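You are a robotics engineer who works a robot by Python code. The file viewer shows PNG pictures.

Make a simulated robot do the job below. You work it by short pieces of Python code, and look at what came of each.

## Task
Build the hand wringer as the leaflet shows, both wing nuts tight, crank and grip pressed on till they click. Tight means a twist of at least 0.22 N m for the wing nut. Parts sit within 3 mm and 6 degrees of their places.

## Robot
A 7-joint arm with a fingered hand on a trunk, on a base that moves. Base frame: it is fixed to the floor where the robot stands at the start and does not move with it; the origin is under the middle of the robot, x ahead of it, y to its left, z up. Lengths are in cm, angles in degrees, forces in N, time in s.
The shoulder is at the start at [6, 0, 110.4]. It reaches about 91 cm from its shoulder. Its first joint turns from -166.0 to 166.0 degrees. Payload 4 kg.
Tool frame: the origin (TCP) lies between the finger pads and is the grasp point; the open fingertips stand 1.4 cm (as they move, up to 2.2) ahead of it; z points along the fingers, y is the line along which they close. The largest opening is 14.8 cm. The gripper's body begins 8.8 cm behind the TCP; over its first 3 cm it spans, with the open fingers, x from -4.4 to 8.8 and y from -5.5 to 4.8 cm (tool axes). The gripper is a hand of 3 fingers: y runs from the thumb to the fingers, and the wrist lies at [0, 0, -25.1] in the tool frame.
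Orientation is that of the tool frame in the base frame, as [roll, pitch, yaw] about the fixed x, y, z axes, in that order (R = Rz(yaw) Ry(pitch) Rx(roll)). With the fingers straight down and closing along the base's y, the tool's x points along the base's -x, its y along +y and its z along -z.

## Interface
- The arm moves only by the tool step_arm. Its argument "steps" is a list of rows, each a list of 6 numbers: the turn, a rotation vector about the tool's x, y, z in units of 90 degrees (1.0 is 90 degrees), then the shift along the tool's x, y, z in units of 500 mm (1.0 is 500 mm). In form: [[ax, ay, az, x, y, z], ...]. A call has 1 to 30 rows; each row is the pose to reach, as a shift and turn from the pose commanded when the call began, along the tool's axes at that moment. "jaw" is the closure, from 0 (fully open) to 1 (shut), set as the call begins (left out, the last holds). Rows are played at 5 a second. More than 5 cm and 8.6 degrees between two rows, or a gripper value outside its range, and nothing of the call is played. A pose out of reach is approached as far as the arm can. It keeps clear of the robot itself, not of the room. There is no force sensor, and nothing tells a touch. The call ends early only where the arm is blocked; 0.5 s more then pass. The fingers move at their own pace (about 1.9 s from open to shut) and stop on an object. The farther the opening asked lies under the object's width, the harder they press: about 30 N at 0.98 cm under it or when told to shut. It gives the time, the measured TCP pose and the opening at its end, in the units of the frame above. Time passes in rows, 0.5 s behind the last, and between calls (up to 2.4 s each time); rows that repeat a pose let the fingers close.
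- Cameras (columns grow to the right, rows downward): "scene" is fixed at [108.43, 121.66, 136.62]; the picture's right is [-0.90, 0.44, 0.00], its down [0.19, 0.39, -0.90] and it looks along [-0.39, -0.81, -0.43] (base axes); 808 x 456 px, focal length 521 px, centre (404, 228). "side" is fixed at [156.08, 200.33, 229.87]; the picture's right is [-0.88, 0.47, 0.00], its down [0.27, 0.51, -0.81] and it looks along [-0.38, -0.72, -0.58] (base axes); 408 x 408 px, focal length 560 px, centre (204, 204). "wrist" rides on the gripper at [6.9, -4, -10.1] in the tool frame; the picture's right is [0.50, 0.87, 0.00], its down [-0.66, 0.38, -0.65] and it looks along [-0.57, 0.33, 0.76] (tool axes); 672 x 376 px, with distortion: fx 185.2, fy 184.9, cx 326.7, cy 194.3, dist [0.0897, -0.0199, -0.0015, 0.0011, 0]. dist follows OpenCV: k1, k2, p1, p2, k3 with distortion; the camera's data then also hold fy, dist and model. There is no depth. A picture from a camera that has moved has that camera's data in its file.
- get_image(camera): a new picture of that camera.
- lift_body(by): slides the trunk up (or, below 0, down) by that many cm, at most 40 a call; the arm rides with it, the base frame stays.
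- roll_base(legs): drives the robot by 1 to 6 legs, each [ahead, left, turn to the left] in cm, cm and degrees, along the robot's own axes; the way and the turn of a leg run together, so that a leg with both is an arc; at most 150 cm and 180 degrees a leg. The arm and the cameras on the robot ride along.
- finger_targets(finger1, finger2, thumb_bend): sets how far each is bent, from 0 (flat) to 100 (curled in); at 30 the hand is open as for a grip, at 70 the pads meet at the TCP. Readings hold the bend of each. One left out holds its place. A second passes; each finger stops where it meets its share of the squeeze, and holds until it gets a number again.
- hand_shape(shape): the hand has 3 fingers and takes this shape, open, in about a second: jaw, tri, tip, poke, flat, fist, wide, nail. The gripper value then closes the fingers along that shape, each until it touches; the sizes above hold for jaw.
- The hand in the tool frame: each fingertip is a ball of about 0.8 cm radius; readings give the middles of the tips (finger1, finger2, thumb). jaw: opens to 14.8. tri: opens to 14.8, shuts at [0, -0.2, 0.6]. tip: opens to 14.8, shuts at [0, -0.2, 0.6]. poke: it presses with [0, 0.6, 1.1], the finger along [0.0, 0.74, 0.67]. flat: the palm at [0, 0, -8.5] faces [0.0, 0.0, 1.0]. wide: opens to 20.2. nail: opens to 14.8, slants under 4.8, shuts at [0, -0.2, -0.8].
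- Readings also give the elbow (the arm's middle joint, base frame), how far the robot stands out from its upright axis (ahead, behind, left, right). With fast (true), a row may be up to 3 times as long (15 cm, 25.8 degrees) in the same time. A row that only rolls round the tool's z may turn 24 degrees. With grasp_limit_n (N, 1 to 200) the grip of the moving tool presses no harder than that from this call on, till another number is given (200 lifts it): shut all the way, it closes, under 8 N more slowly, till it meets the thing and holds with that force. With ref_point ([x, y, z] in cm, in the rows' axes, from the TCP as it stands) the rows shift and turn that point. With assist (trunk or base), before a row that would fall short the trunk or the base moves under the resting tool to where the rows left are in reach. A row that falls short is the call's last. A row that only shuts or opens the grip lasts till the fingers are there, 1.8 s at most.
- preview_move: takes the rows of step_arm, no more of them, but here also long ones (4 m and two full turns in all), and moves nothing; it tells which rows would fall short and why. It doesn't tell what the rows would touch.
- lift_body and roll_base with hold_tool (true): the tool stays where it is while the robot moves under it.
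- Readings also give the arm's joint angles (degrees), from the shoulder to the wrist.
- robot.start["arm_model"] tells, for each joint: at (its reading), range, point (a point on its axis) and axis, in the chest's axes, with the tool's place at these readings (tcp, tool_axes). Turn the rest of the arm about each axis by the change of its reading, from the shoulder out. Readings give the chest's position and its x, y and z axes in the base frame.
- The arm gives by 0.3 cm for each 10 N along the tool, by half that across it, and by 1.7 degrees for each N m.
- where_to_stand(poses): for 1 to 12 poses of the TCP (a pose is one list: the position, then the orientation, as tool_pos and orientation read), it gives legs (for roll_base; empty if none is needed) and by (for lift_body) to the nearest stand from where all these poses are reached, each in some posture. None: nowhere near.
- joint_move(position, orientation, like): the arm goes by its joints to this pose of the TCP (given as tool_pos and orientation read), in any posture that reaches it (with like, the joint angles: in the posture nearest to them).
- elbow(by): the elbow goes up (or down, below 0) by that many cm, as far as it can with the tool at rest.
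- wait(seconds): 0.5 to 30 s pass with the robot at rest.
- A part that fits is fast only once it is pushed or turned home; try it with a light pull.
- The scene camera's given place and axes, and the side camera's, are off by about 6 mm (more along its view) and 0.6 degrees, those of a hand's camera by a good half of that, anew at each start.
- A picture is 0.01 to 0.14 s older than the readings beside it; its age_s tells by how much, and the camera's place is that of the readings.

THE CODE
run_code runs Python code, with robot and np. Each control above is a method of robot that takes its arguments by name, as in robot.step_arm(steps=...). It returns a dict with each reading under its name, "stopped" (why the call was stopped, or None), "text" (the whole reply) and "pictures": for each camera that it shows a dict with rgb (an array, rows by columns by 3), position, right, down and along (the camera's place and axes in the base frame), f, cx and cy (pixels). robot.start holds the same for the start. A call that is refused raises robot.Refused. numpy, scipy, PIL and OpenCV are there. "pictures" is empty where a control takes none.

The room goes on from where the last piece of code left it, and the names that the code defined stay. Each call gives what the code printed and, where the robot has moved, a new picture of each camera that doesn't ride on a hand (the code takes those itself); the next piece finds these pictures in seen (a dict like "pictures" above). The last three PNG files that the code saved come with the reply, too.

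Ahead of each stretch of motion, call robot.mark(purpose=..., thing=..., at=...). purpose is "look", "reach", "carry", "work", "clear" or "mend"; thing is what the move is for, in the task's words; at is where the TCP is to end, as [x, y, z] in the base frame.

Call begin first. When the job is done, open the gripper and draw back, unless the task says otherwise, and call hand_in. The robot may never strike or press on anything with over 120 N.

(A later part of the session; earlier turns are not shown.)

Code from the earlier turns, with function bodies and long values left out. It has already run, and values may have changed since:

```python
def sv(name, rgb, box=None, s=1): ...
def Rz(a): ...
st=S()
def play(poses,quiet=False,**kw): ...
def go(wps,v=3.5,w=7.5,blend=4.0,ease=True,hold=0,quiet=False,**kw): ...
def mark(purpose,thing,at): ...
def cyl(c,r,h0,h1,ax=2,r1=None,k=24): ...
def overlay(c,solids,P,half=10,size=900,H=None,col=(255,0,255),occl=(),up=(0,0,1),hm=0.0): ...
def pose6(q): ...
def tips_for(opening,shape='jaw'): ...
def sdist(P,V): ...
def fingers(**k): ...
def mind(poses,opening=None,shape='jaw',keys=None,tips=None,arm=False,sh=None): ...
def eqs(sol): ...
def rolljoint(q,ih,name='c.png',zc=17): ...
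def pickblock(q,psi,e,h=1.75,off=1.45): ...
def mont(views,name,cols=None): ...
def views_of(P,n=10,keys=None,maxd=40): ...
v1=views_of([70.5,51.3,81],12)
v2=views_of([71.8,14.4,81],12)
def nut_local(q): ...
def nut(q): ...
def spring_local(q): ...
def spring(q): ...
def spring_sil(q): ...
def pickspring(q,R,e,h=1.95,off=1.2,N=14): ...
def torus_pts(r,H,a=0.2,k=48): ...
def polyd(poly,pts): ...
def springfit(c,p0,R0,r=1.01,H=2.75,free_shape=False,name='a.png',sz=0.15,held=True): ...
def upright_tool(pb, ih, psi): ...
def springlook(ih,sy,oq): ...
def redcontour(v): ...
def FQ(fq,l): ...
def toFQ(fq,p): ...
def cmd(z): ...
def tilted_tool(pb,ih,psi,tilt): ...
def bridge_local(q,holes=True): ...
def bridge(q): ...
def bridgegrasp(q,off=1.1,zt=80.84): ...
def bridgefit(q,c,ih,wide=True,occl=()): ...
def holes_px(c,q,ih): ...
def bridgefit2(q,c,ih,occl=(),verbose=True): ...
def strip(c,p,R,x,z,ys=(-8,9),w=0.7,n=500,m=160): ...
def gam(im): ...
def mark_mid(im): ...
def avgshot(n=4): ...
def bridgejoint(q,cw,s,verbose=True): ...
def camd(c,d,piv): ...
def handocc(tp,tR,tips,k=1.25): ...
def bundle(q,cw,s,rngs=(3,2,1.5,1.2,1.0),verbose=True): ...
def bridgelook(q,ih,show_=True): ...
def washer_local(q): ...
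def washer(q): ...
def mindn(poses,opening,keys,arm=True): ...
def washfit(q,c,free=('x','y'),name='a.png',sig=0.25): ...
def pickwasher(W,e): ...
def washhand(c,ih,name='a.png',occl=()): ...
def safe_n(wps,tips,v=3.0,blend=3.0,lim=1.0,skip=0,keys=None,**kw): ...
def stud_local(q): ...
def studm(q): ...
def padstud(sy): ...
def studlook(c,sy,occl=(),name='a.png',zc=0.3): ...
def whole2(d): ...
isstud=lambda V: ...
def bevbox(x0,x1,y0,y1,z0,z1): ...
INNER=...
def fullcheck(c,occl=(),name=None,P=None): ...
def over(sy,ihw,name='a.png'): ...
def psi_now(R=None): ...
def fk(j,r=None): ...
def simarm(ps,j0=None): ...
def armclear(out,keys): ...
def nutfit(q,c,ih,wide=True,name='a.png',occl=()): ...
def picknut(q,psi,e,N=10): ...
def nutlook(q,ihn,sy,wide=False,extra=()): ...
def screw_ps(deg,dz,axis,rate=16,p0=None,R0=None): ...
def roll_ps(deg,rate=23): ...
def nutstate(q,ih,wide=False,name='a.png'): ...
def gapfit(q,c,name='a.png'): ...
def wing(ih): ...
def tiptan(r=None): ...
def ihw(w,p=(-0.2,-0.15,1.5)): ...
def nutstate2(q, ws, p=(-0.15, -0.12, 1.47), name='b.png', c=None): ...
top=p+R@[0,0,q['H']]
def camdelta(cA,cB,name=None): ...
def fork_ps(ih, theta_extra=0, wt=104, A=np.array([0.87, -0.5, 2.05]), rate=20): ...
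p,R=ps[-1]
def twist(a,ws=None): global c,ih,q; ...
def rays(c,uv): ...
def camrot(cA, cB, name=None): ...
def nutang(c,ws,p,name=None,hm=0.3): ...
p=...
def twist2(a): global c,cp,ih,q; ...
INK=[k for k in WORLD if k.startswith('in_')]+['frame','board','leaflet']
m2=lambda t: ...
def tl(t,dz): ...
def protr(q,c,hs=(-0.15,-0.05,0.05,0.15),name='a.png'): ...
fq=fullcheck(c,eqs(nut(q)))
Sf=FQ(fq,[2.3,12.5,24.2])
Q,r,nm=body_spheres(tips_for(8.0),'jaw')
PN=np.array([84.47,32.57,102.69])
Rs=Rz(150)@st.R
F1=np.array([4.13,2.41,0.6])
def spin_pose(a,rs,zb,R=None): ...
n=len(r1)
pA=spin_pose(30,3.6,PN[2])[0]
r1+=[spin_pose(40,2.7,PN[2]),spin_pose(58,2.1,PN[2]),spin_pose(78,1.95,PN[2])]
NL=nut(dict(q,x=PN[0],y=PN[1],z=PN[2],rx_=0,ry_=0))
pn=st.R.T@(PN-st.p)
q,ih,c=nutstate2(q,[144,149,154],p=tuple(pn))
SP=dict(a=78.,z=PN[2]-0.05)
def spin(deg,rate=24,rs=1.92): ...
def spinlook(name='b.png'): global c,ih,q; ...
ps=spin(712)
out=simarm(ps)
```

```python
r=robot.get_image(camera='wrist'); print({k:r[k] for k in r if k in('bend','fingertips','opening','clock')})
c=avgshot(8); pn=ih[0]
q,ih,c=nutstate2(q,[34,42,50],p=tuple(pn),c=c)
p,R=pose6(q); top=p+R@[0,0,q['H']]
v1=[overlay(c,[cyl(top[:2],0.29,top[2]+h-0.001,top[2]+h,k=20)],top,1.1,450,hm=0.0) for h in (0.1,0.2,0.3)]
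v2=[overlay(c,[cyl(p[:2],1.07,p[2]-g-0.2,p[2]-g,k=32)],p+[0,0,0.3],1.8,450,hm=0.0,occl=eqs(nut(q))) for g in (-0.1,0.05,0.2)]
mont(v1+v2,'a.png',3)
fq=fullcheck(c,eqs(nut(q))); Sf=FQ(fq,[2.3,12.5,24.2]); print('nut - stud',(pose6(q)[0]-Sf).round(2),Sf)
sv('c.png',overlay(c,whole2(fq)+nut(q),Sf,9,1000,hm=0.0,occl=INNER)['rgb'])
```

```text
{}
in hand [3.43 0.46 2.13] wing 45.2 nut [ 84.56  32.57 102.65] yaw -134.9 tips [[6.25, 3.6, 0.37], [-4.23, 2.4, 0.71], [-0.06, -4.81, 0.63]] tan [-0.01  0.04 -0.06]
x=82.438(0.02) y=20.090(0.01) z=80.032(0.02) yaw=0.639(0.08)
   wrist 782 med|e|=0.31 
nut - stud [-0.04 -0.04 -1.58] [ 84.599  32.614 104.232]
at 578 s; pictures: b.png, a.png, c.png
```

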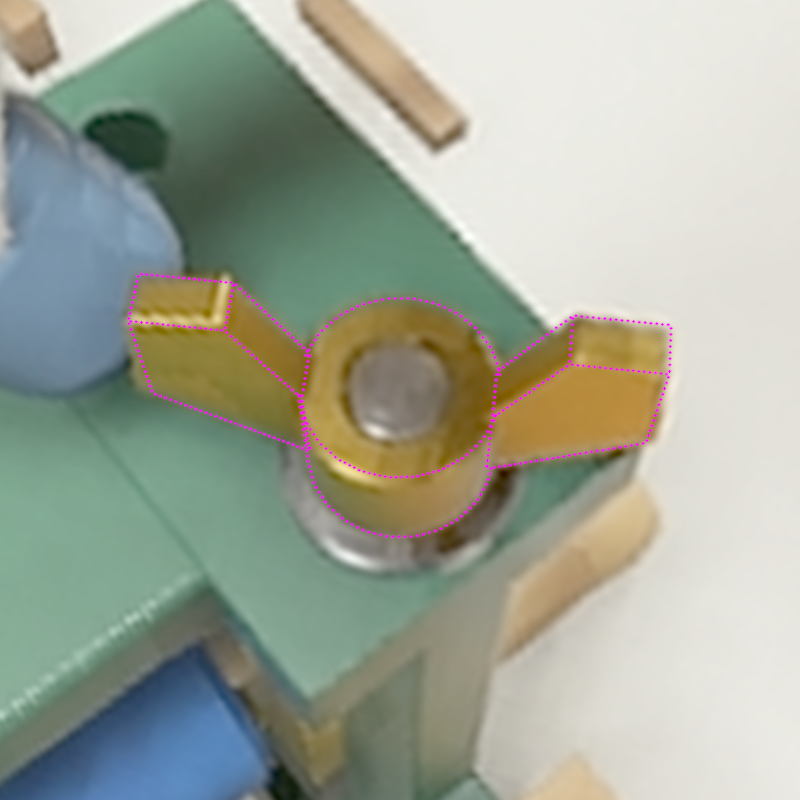

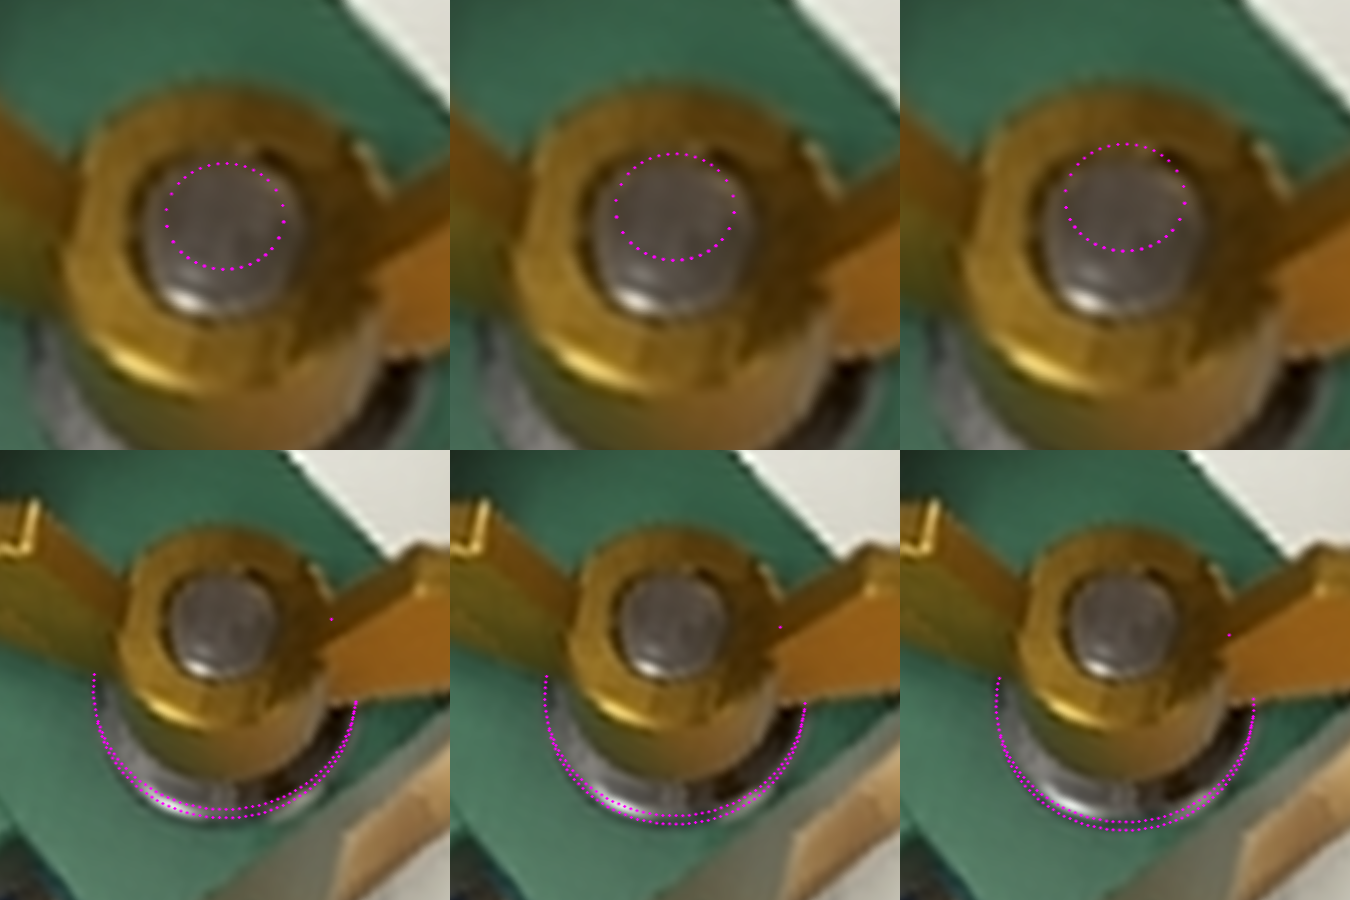

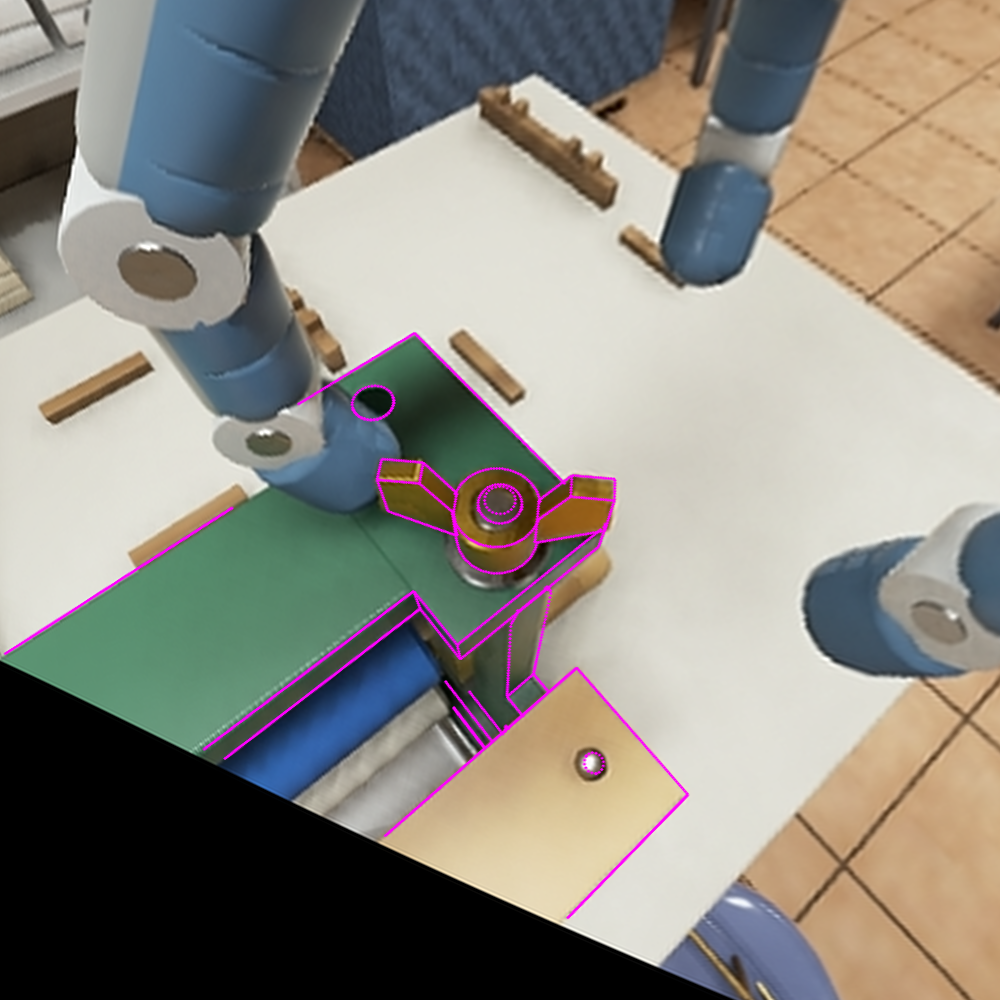

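```python
play(spin(80,rate=20),grasp_limit_n=40); print(st.last['fingertips'])
fingers(finger1=48,finger2=48,thumb_bend=48)
T=np.array(st.last['fingertips'])
if abs(T[0,0]-4.13)<0.4:
    F1=np.array([T[0,0],T[0,1],0.6])
    ps=spin(330); print(simarm(ps)[-1][0].round(0)); play(ps); print(st.last['fingertips']); spinlook()
```

```text
t=578.9 T-pos [ 85.99  38.4  104.79] err [0.07 0.03 0.27] rot err [-0.4 -0.   0.3] open 8.04 bend [48.0, 48.0, 48.0] J [130.5, -11.2, 102.9, 118.9, 13.0, 59.4, -34.3] stopped: None
[[4.26, 2.39, 0.62], [-4.23, 2.4, 0.71], [-0.06, -4.81, 0.63]]
t=579.7 T-pos [ 85.99  38.37 104.78] err [0.07 0.   0.26] rot err [-0.3 -0.1  0.2] open 6.93 bend [48.0, 48.0, 48.0] J [130.4, -11.3, 102.9, 118.9, 12.9, 59.5, -34.3] stopped: None
[[4.26, 2.39, 0.62], [-4.23, 2.4, 0.71], [0.01, -4.86, 0.52]]
[134. -11. 108. 118.  13.  59. -32.]
t=583.0 T-pos [ 85.15  38.04 104.62] err [-0.04  0.25  0.22] rot err [-0.4 -0.1  0.2] open 7.09 bend [47.0, 48.0, 48.0] J [130.6, -13.5, 103.0, 118.2, 15.5, 59.9, -35.5] stopped: None
[[4.34, 2.59, 0.62], [-4.23, 2.4, 0.71], [0.01, -4.86, 0.52]]
in hand [5.29 0.74 2.14] wing 144.4 nut [ 84.45  32.64 102.5 ] yaw 125.8 tips [[4.34, 2.59, 0.62], [-4.23, 2.4, 0.71], [0.01, -4.86, 0.52]] tan [0.07 0.04 0.01]
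expected [5.22 0.73 2.15] lead 24.4
at 583 s; pictures: scene, side, b.png
```

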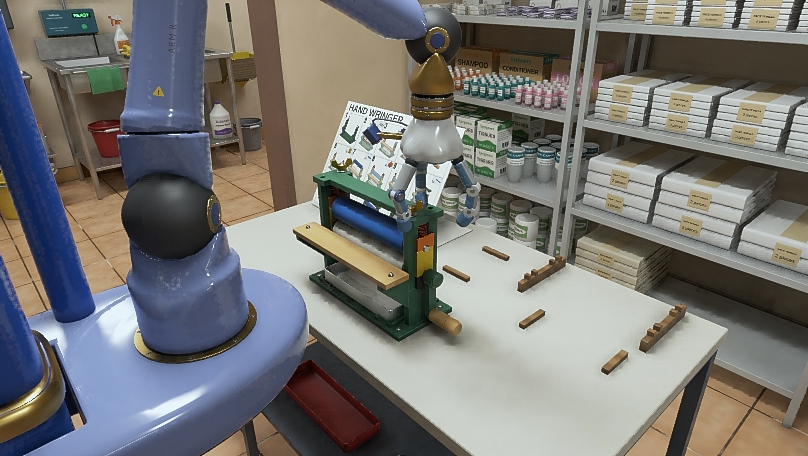

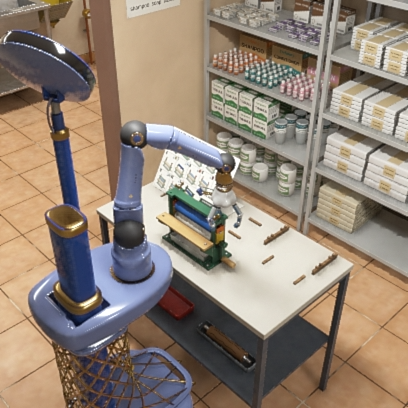

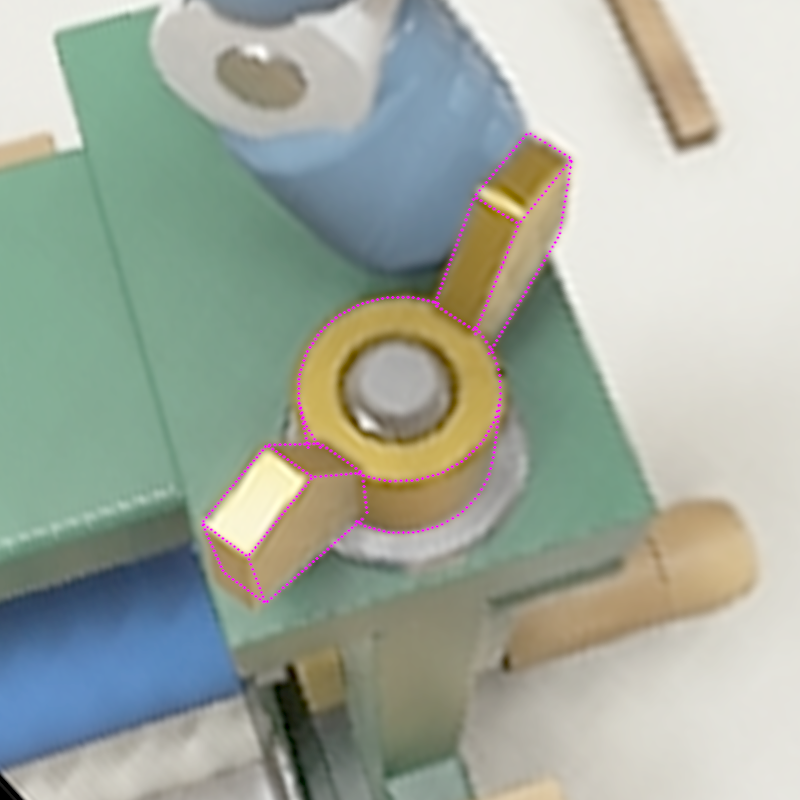

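```python
protr(q,c,(0.15,0.25,0.35,0.45),name='a.png')
for k in range(7):
    y0=q['yaw']; play(spin(60,rate=20)); spinlook()
    T=np.array(st.last['fingertips']); df=np.linalg.norm(T[0,:2]-F1[:2]); turned=-((q['yaw']-y0+150)%180-150)
    print('   finger bent %.2f, nut turned %.0f'%(df,turned))
    if df>0.4 or turned<42: break
```

```text
t=584.1 T-pos [ 86.85  38.94 104.49] err [-0.01  0.19  0.11] rot err [-0.3 -0.2  0.1] open 6.78 bend [48.0, 48.0, 48.0] J [127.5, -10.3, 99.1, 120.4, 12.1, 58.7, -34.9] stopped: None
in hand [6.45 2.36 2.11] wing -152.5 nut [ 84.53  32.43 102.41] yaw 62.6 tips [[4.34, 2.25, 0.6], [-4.23, 2.4, 0.71], [0.01, -4.86, 0.52]] tan [-0.22  0.04  0.01]
expected [6.18 2.39 2.15] lead 27.5
   finger bent 0.16, nut turned 63
t=585.2 T-pos [ 88.57  37.9  104.64] err [0.05 0.11 0.28] rot err [-0.3 -0.1  0. ] open 6.0 bend [52.0, 48.0, 48.0] J [106.8, -7.5, 80.4, 123.7, 9.0, 58.1, -31.4] stopped: None
in hand [5.26 4.19 2.14] wing -103.1 nut [ 84.28  32.64 102.52] yaw 13.1 tips [[3.94, 1.47, 0.28], [-4.23, 2.4, 0.71], [0.01, -4.86, 0.52]] tan [-0.7   0.04  0.01]
expected [5.22 4.05 2.15] lead 16.9
   finger bent 0.97, nut turned 50
at 585 s; pictures: scene, side, a.png, b.png
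```

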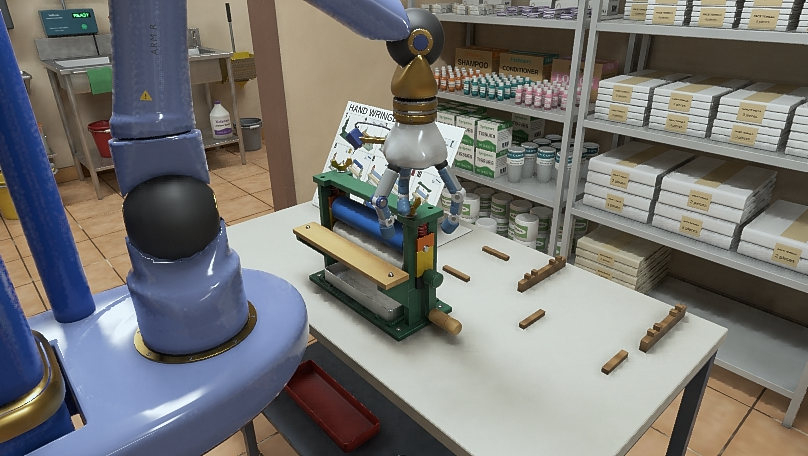

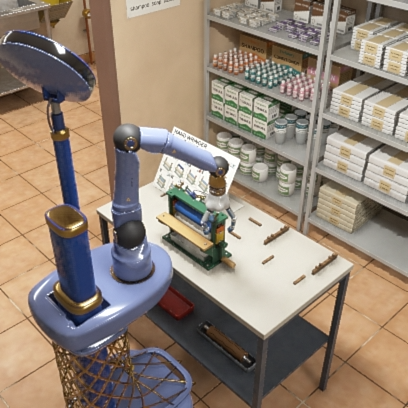

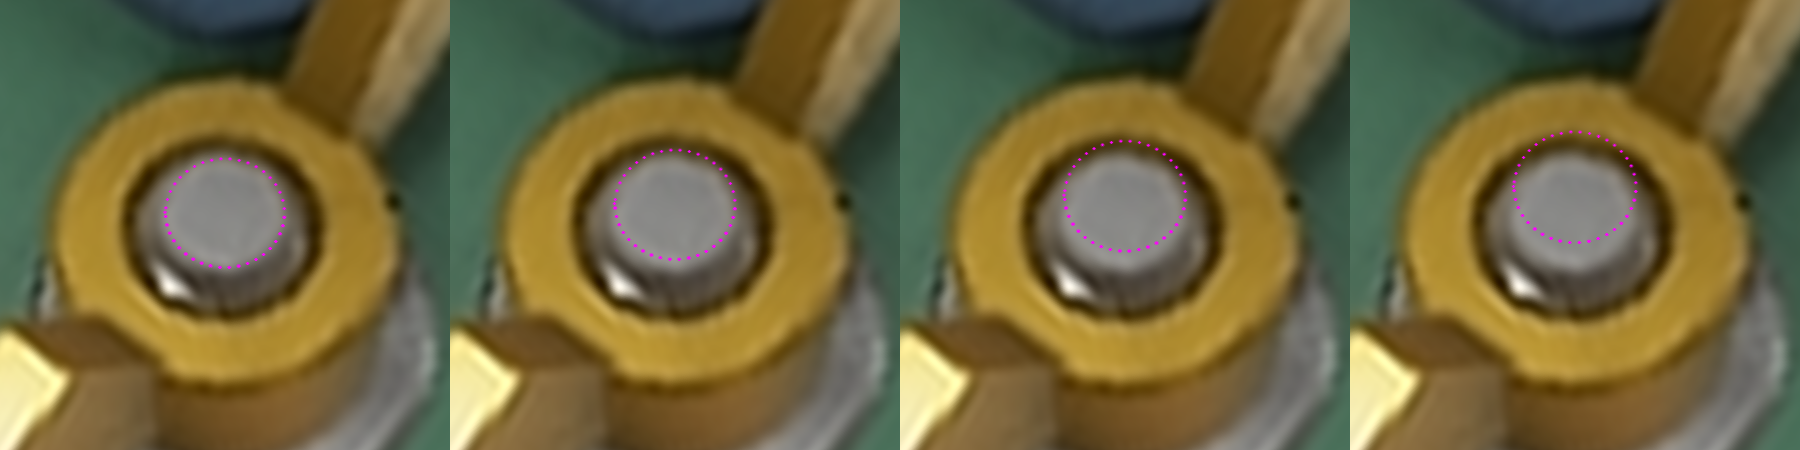

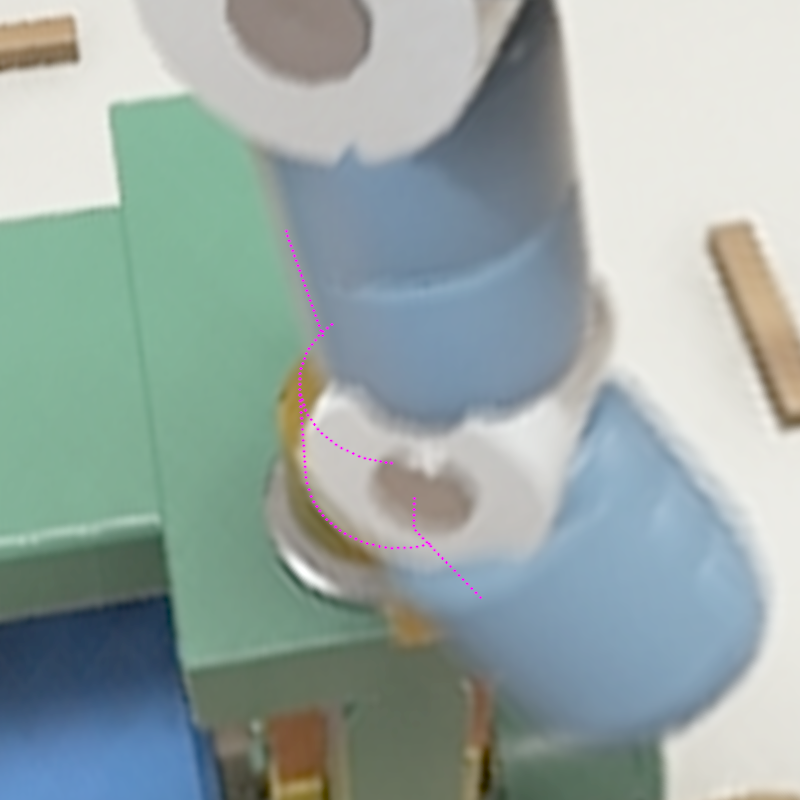

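```python
play(spin(70,rate=18,rs=2.0)); T=np.array(st.last['fingertips']); print(T[0]); spinlook('a.png')
df=np.linalg.norm(T[0,:2]-F1[:2]); print(df)
```

```text
t=586.9 T-pos [ 88.19  36.16 104.86] err [-0.2   0.62  0.53] rot err [-0.4  0.3 -1. ] open 6.42 bend [54.0, 48.0, 48.0] J [100.7, -11.6, 75.2, 124.6, 13.6, 58.9, -31.9] stopped: None
[3.17 2.46 0.47]
in hand [3.25 3.76 2.17] wing 10.4 nut [ 84.33  32.87 102.77] yaw -101.3 tips [[3.17, 2.46, 0.47], [-4.23, 2.4, 0.71], [0.01, -4.86, 0.52]] tan [0.55 0.04 0.01]
expected [2.97 3.92 2.15] lead 60.4
1.0922453936730516
at 587 s; pictures: scene, side, a.png
```

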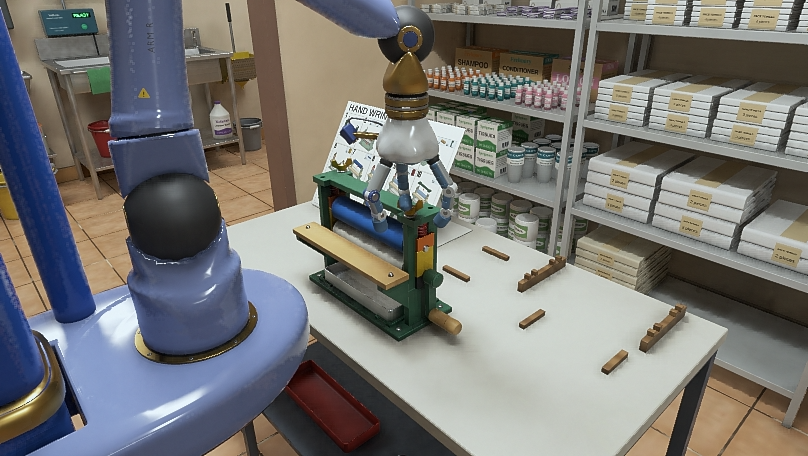

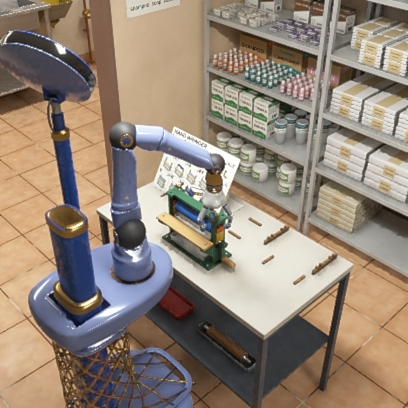

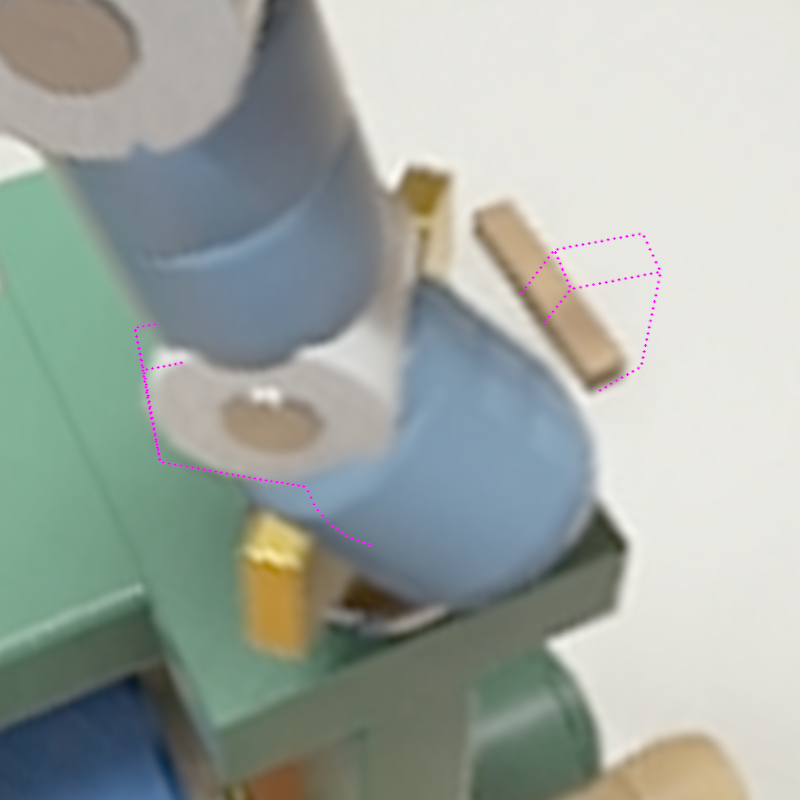

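```python
zb=SP['z']; a0=SP['a']
ps=[spin_pose(a0-25,2.0,zb),spin_pose(a0-48,2.15,zb+0.2),spin_pose(a0-52,2.2,zb+1.2),spin_pose(a0-52,2.2,zb+2.1)]
play(ps); print(st.last['fingertips'])
Rf=Rz(-32)@Rs; pf=np.r_[PN[:2],102.33]-Rf@np.array([0.87,-0.5,2.05+2.0]); print(pf,st.p)
mark('work','wing nut',pf-[0,0,2.0])
go([(pf,Rf)],v=1.6,w=8,jaw=1-2.4/14.8)
q,ih,c=nutstate2(q,[90,98,106,114,122],p=(0.87,-0.5,4.05),c=avgshot(6)); protr(q,c,(0.15,0.25,0.35,0.45),name='a.png')
```

```text
t=588.5 T-pos [ 89.04  37.36 106.88] err [0.02 0.07 0.45] rot err [-0.1 -0.1  0.3] open 7.03 bend [48.0, 48.0, 48.0] J [99.1, -13.6, 69.7, 122.6, 14.4, 63.1, -37.0] stopped: None
[[4.31, 2.57, 0.6], [-4.23, 2.4, 0.71], [0.01, -4.86, 0.52]]
[ 84.507  33.573 106.38 ] [ 89.012  37.287 106.434]
t=590.3 T-pos [ 84.3   33.73 106.59] err [-0.2   0.16  0.21] rot err [-0.2 -0.1  0.3] open 2.2 bend [67.0, 68.0, 64.0] J [114.3, -21.0, 88.1, 116.9, 23.2, 65.7, -4.7] stopped: None
in hand [ 0.82 -0.72  4.1 ] wing 126.4 nut [ 84.51  32.58 102.49] yaw 111.9 tips [[1.49, 0.87, 0.38], [-1.23, 0.65, 0.4], [0.04, -1.6, 0.52]] tan [0.01 0.05 0.04]
at 590 s; pictures: scene, side, b.png, a.png
```

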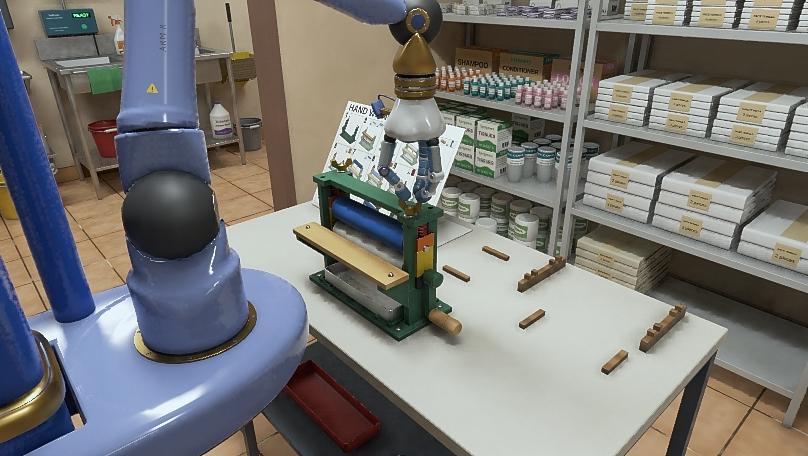

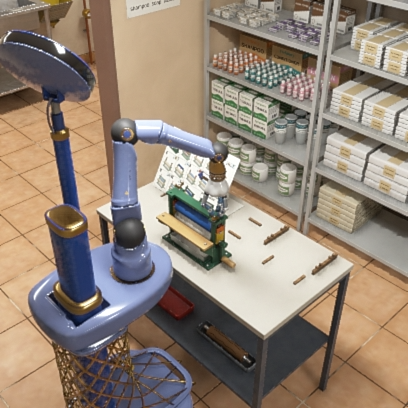

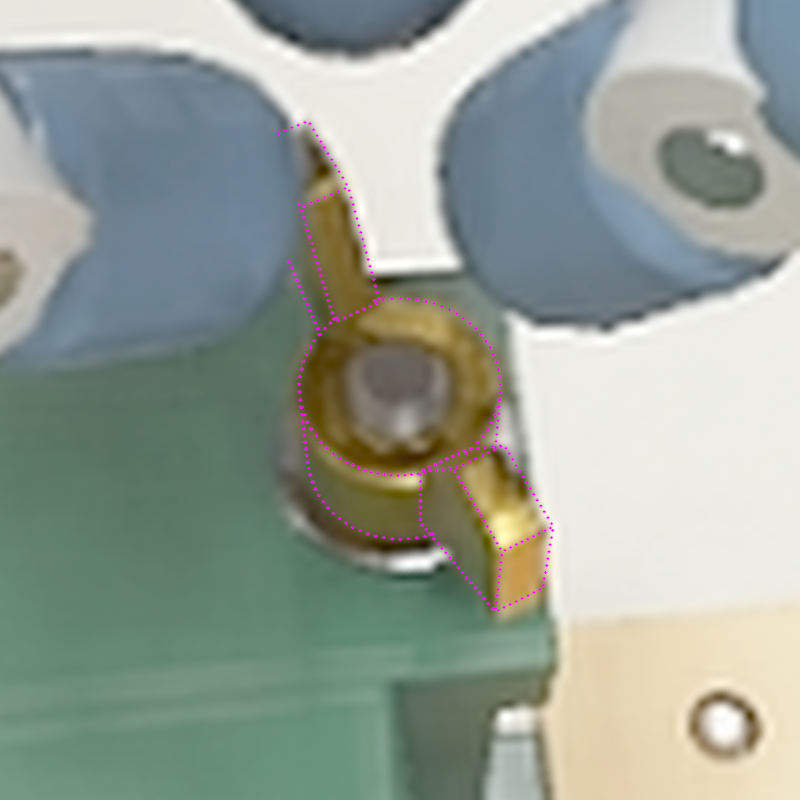

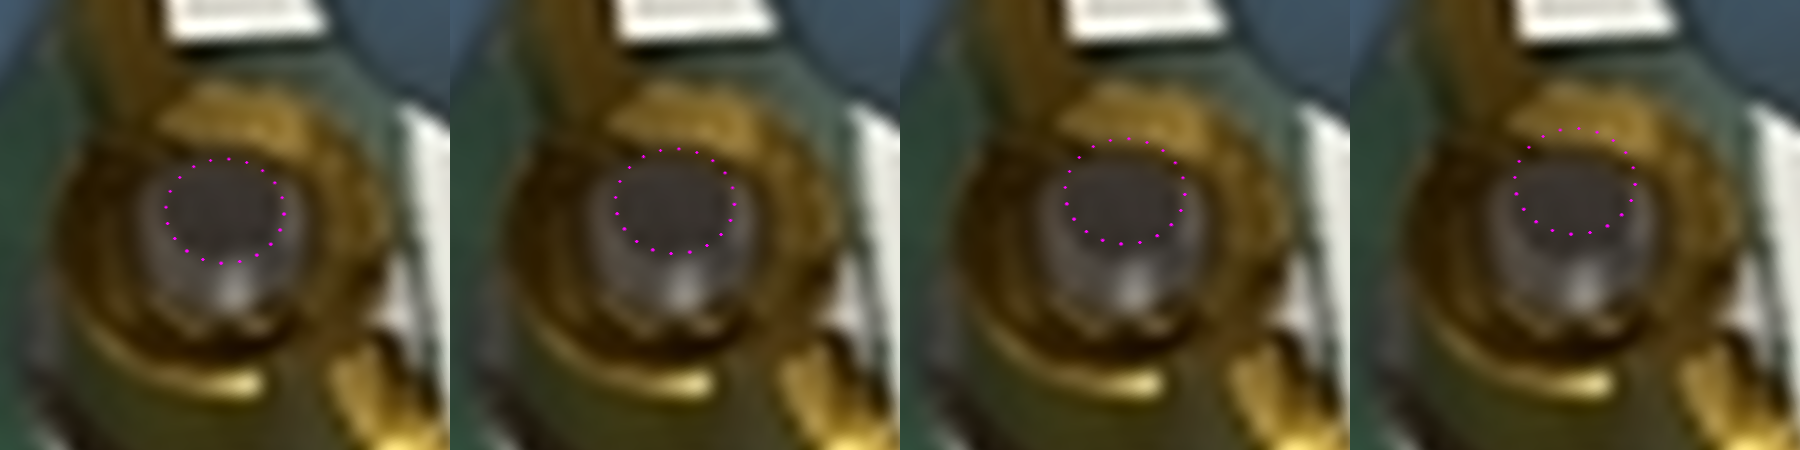

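```python
th=(104-wing(ih))%180; Rf=Rz(th)@st.R; A=np.array([0.87,-0.5,0])
Pc=np.r_[PN[:2],0]; z=st.p[2]
n=int(np.ceil(th/20+1)); w=np.ones(n); w[0]=.55; w[-1]=.45; s=np.cumsum(w)/w.sum()
ps=[(Pc-Rz(th*t)@st.R@A+[0,0,z],Rz(th*t)@st.R) for t in s]
out=simarm(ps); print(th,out[-1][0].round(0),out[-1][1][3].round(0),armclear(out,INK))
o2=simarm(screw_ps(300,0,PN[:2],p0=ps[-1][0]-[0,0,2],R0=Rf),out[-1][0]); print(o2[-1][0].round(0),armclear(o2,INK))
play(ps,fast=True,jaw=1-2.8/14.8)
q,ih,c=nutstate2(q,[99,104,109],p=(0.87,-0.5,4.05),c=avgshot(4))
```

```text
157.5619325836326 [ 132.   -3.  121.  117.    3.   61. -138.] [113.  25. 144.] (22.9, 'in_studs', 0)
[122. -63.  70. 121.  57.  91. 106.] (20.8, 'in_studs', 19)
t=592.5 T-pos [ 84.05  31.69 106.51] err [0.   0.03 0.13] rot err [-0.1 -0.5  0.2] open 2.77 bend [63.0, 63.0, 63.0] J [126.7, -4.4, 114.7, 116.8, 4.5, 61.9, -140.0] stopped: None
in hand [ 0.89 -0.45  4.1 ] wing 104.4 nut [ 84.57  32.52 102.47] yaw -68.5 tips [[1.89, 1.09, 0.62], [-1.85, 1.11, 0.6], [0.07, -2.15, 0.59]] tan [-0.   -0.04  0.07]
at 592 s; pictures: scene, side, b.png
```

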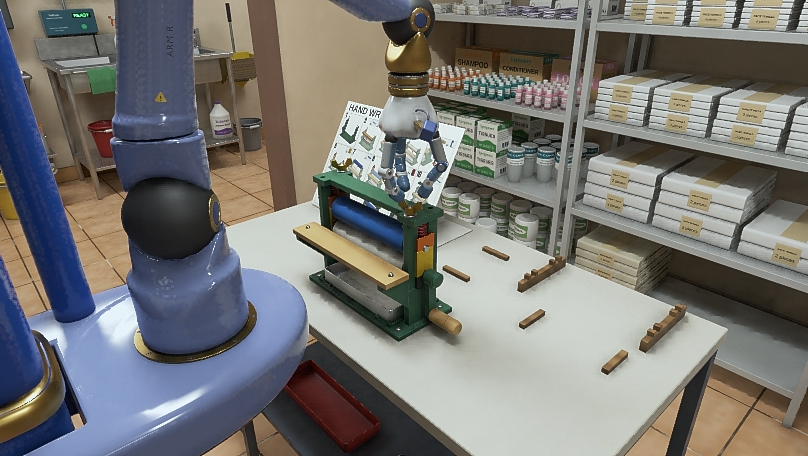

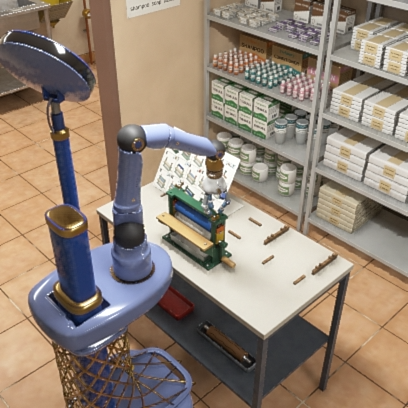

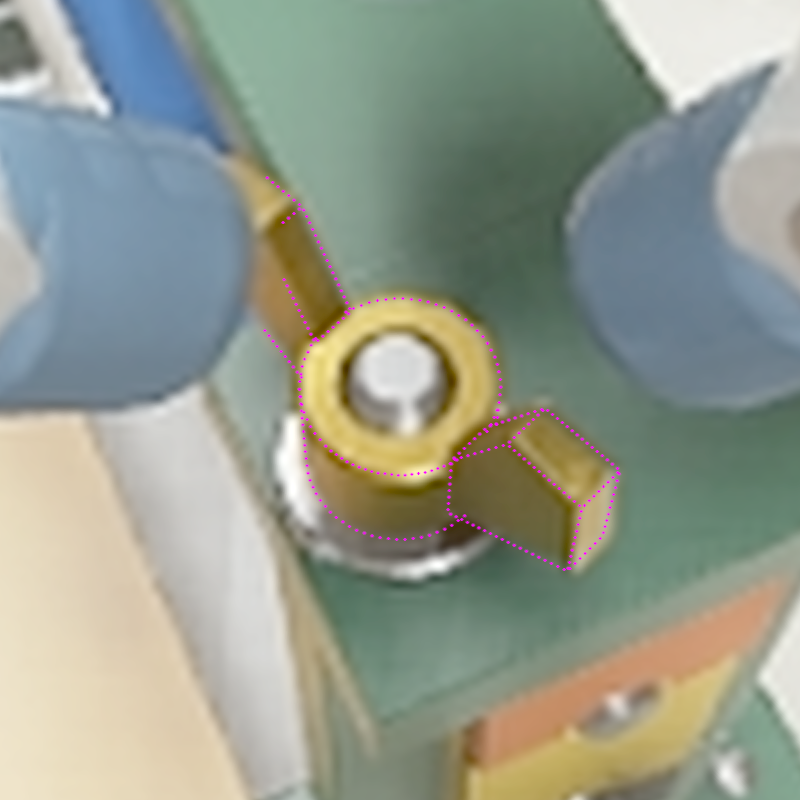

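```python
go([(st.p+[0,0,-1.95],None)],v=0.8,jaw=1-2.4/14.8)
q,ih,c=nutstate2(q,[99,104,109],p=(0.89,-0.47,2.15),name='a.png')
AX=(st.p+st.R@np.array([0.89,-0.5,0]))[:2]; print(AX)
def turn3(a,rate=8):
    global q,ih,c
    w0=wing(ih); y0=q['yaw']
    play(screw_ps(a,-0.125*a/360,AX,rate=rate)); c=avgshot(4)
    q,ih,v=nutang(c,list(np.linspace(max(62,w0-a),w0+3,5)),tuple(ih[0]),hm=0.2)
    print('   nut turned %.1f of %.0f'%(-((q['yaw']-y0+160)%180-160),a),'tips',st.last['fingertips'],'tan',tiptan()); return v
vs=[]
if abs(wing(ih)-104)<8:
    for k in range(8):
        vs.append(turn3(40 if k==0 else 30))
        if wing(ih)<79 or abs(tiptan()[0])>0.35: break
    mont(vs[-3:],'b.png',3)
```

```text
t=593.6 T-pos [ 84.26  31.79 104.73] err [0.2  0.13 0.3 ] rot err [-0.1 -0.4  0. ] open 2.33 bend [63.0, 64.0, 64.0] J [132.6, -5.9, 120.1, 118.9, 6.1, 58.6, -141.2] stopped: None
in hand [ 0.81 -0.49  2.16] wing 104.0 nut [ 84.62  32.59 102.59] yaw -68.5 tips [[1.79, 0.96, 0.57], [-1.69, 1.05, 0.47], [0.04, -1.96, 0.58]] tan [-0.06 -0.06  0.04]
[84.486 32.582]
t=595.3 T-pos [ 83.62  32.29 104.61] err [0.06 0.14 0.19] rot err [-0.2 -0.2  0.4] open 2.64 bend [63.0, 64.0, 63.0] J [129.5, -9.0, 114.4, 118.0, 9.8, 58.9, -105.9] stopped: None
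in hand [ 0.87 -0.36  2.16] wing 90.1 nut [ 84.51  32.54 102.48] yaw -94.2
   nut turned 25.7 of 40 tips [[1.79, 0.96, 0.57], [-1.6, 1.04, 0.57], [0.0, -1.98, 0.53]] tan [-0.06 -0.1   0.  ]
t=596.8 T-pos [ 83.52  32.72 104.59] err [0.05 0.05 0.18] rot err [-0.3 -0.1  0.2] open 2.41 bend [64.0, 65.0, 63.0] J [125.9, -12.0, 108.1, 117.5, 13.5, 59.7, -80.2] stopped: None
in hand [ 0.89 -0.55  2.15] wing 89.0 nut [ 84.55  32.59 102.45] yaw -123.1
   nut turned 29.0 of 30 tips [[1.71, 0.91, 0.66], [-1.46, 0.97, 0.43], [-0.02, -1.86, 0.5]] tan [-0.07 -0.11 -0.02]
t=598.3 T-pos [ 83.8   33.25 104.55] err [0.15 0.08 0.15] rot err [-0.3 -0.1  0.3] open 2.33 bend [63.0, 65.0, 63.0] J [121.2, -16.6, 99.6, 117.7, 19.0, 61.0, -56.7] stopped: None
in hand [ 0.94 -0.5   2.14] wing 87.9 nut [ 84.63  32.54 102.46] yaw -152.0
   nut turned 28.9 of 30 tips [[1.91, 0.95, 0.61], [-1.65, 0.86, 0.56], [0.06, -2.04, 0.59]] tan [-0.13  0.08  0.06]
t=599.6 T-pos [ 84.28  33.72 104.48] err [0.22 0.21 0.1 ] rot err [-0.3  0.1  0. ] open 2.32 bend [63.0, 65.0, 63.0] J [118.0, -23.0, 91.7, 118.6, 26.3, 63.4, -34.4] stopped: None
in hand [ 0.86 -0.49  2.15] wing 90.3 nut [ 84.62  32.69 102.43] yaw 175.3
   nut turned 32.6 of 30 tips [[1.87, 0.86, 0.56], [-1.65, 0.86, 0.56], [0.06, -2.04, 0.59]] tan [-0.19  0.08  0.06]
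t=600.8 T-pos [ 84.6   33.69 104.47] err [0.02 0.09 0.1 ] rot err [-0.6 -0.   0.2] open 2.33 bend [63.0, 65.0, 63.0] J [117.8, -30.3, 86.3, 119.2, 33.5, 67.3, -12.6] stopped: None
in hand [ 0.86 -0.57  2.16] wing 90.3 nut [ 84.53  32.64 102.42] yaw 145.6
   nut turned 29.8 of 30 tips [[1.87, 0.86, 0.56], [-1.65, 0.86, 0.56], [0.06, -2.04, 0.59]] tan [-0.19  0.08  0.06]
t=602.1 T-pos [ 85.03  33.53 104.56] err [-0.05  0.12  0.2 ] rot err [-0.3 -0.1  0.2] open 2.33 bend [64.0, 65.0, 63.0] J [117.7, -37.9, 81.4, 120.2, 40.0, 71.8, 10.8] stopped: None
in hand [ 0.8  -0.61  2.17] wing 91.4 nut [ 84.55  32.58 102.34] yaw 114.3
   nut turned 31.3 of 30 tips [[1.87, 0.86, 0.56], [-1.65, 0.86, 0.56], [0.06, -2.04, 0.59]] tan [-0.19  0.08  0.06]
t=603.5 T-pos [ 85.48  33.04 104.62] err [0.06 0.03 0.27] rot err [-0.5 -0.1  0.3] open 2.24 bend [64.0, 65.0, 64.0] J [118.9, -46.5, 77.1, 121.0, 46.5, 78.1, 33.9] stopped: None
in hand [ 0.86 -0.63  2.14] wing 91.0 nut [ 84.51  32.51 102.43] yaw 84.9
   nut turned 29.4 of 30 tips [[1.87, 0.86, 0.56], [-1.65, 0.86, 0.56], [0.0, -1.89, 0.61]] tan [-0.19  0.08  0.  ]
t=604.8 T-pos [ 85.68  32.61 104.57] err [0.18 0.12 0.23] rot err [-0.2 -0.2  0.2] open 2.23 bend [63.0, 65.0, 64.0] J [120.0, -54.2, 73.6, 121.4, 51.4, 84.0, 59.5] stopped: None
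in hand [ 0.9  -0.52  2.14] wing 92.9 nut [ 84.61  32.63 102.42] yaw 52.9
   nut turned 32.0 of 30 tips [[1.87, 0.86, 0.56], [-1.65, 0.86, 0.56], [0.0, -1.89, 0.61]] tan [-0.19  0.08  0.  ]
at 605 s; pictures: scene, side, a.png, b.png
```

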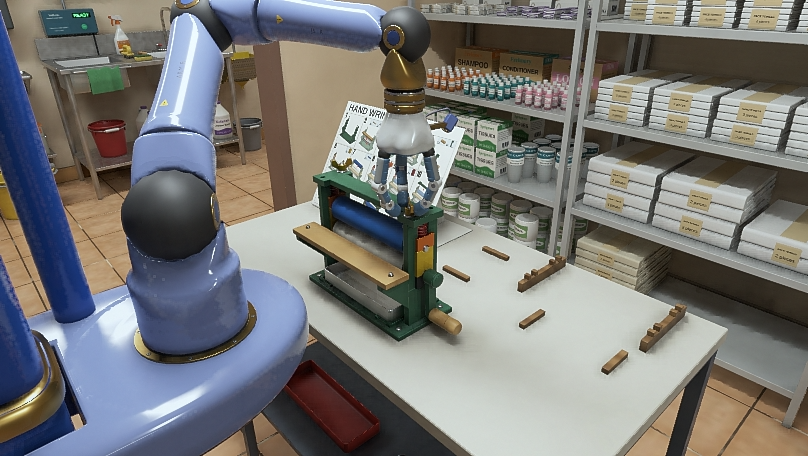

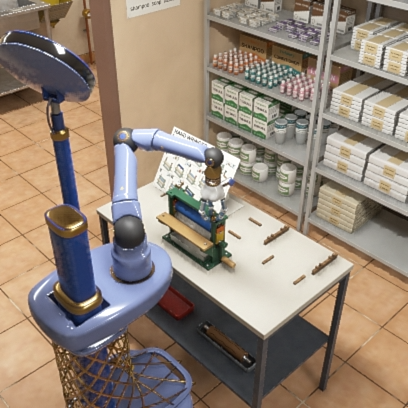

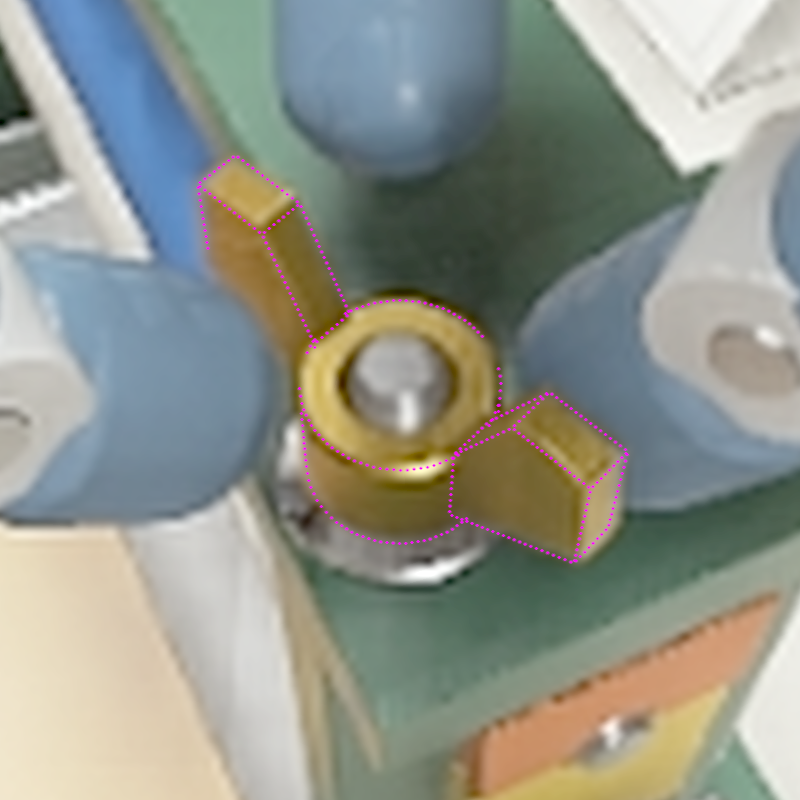

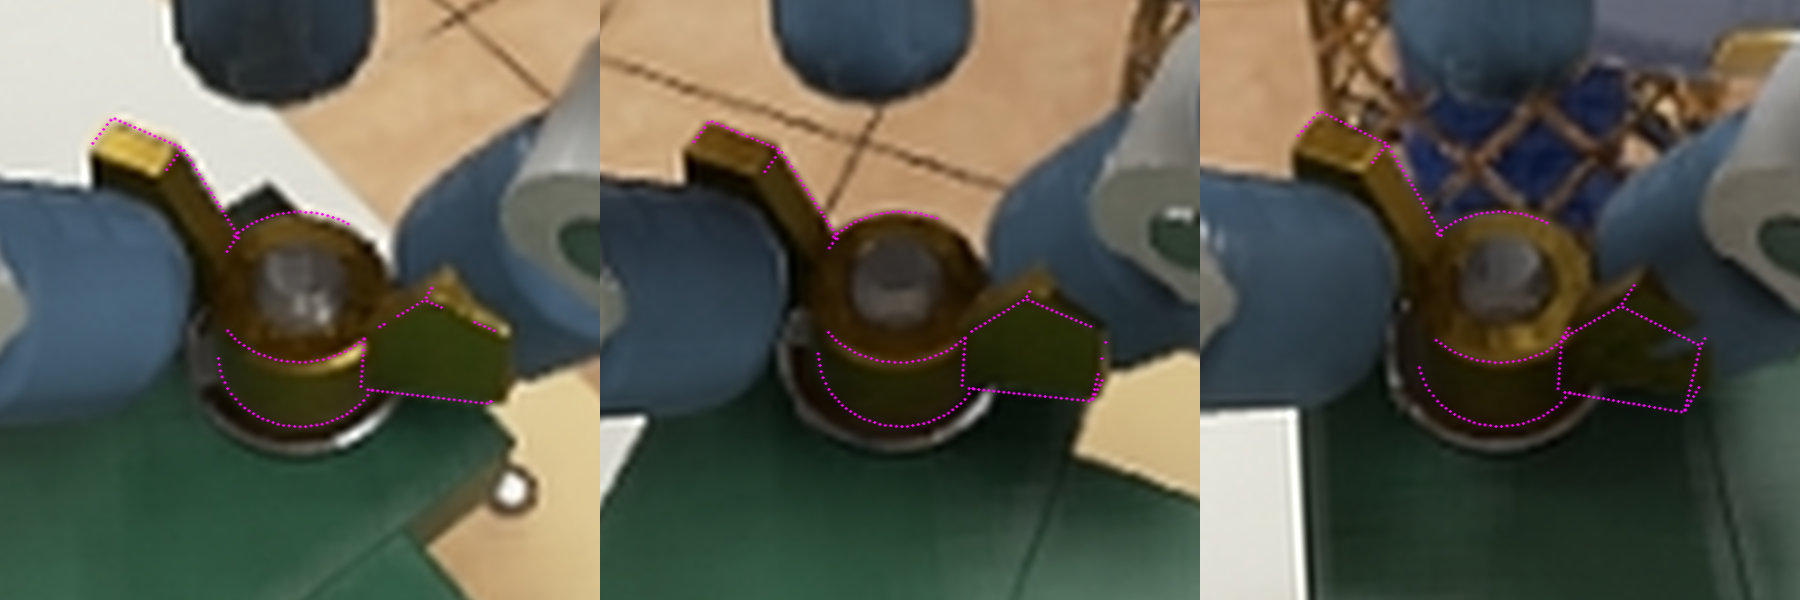

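```python
vs=[]
for k in range(3):
    vs.append(turn3(30))
    if wing(ih)<79 or abs(tiptan()[0])>0.35: break
mont(vs[-3:],'b.png',3); print([l for l in st.last['text'].split('\n') if 'allow' in l],st.last['elbow'])
```

```text
t=606.1 T-pos [ 85.42  31.92 104.69] err [ 0.1  -0.08  0.36] rot err [-0.  -0.2  0.5] open 2.22 bend [62.0, 65.0, 64.0] J [121.6, -60.9, 70.7, 121.3, 55.5, 89.9, 86.0] stopped: None
in hand [ 1.03 -0.47  2.13] wing 87.9 nut [ 84.55  32.62 102.57] yaw 28.2
   nut turned 24.7 of 30 tips [[2.0, 0.89, 0.76], [-1.65, 0.86, 0.56], [-0.01, -1.8, 0.58]] tan [-0.23  0.08 -0.01]
t=607.3 T-pos [ 85.01  31.43 104.57] err [ 0.09 -0.23  0.25] rot err [-0.4 -0.1  1. ] open 2.29 bend [61.0, 65.0, 64.0] J [122.9, -64.8, 69.5, 120.8, 58.1, 93.5, 114.2] stopped: None
in hand [ 1.14 -0.49  2.12] wing 74.9 nut [ 84.5   32.58 102.53] yaw 11.6
   nut turned 16.6 of 30 tips [[2.3, 0.87, 0.71], [-1.65, 0.86, 0.56], [-0.02, -1.65, 0.58]] tan [-0.4   0.08 -0.02]
["joints allow a turn about the tool's z of: [60.0, -340.0]"] [95.22, 28.09, 125.73]
at 607 s; pictures: scene, side, b.png
```

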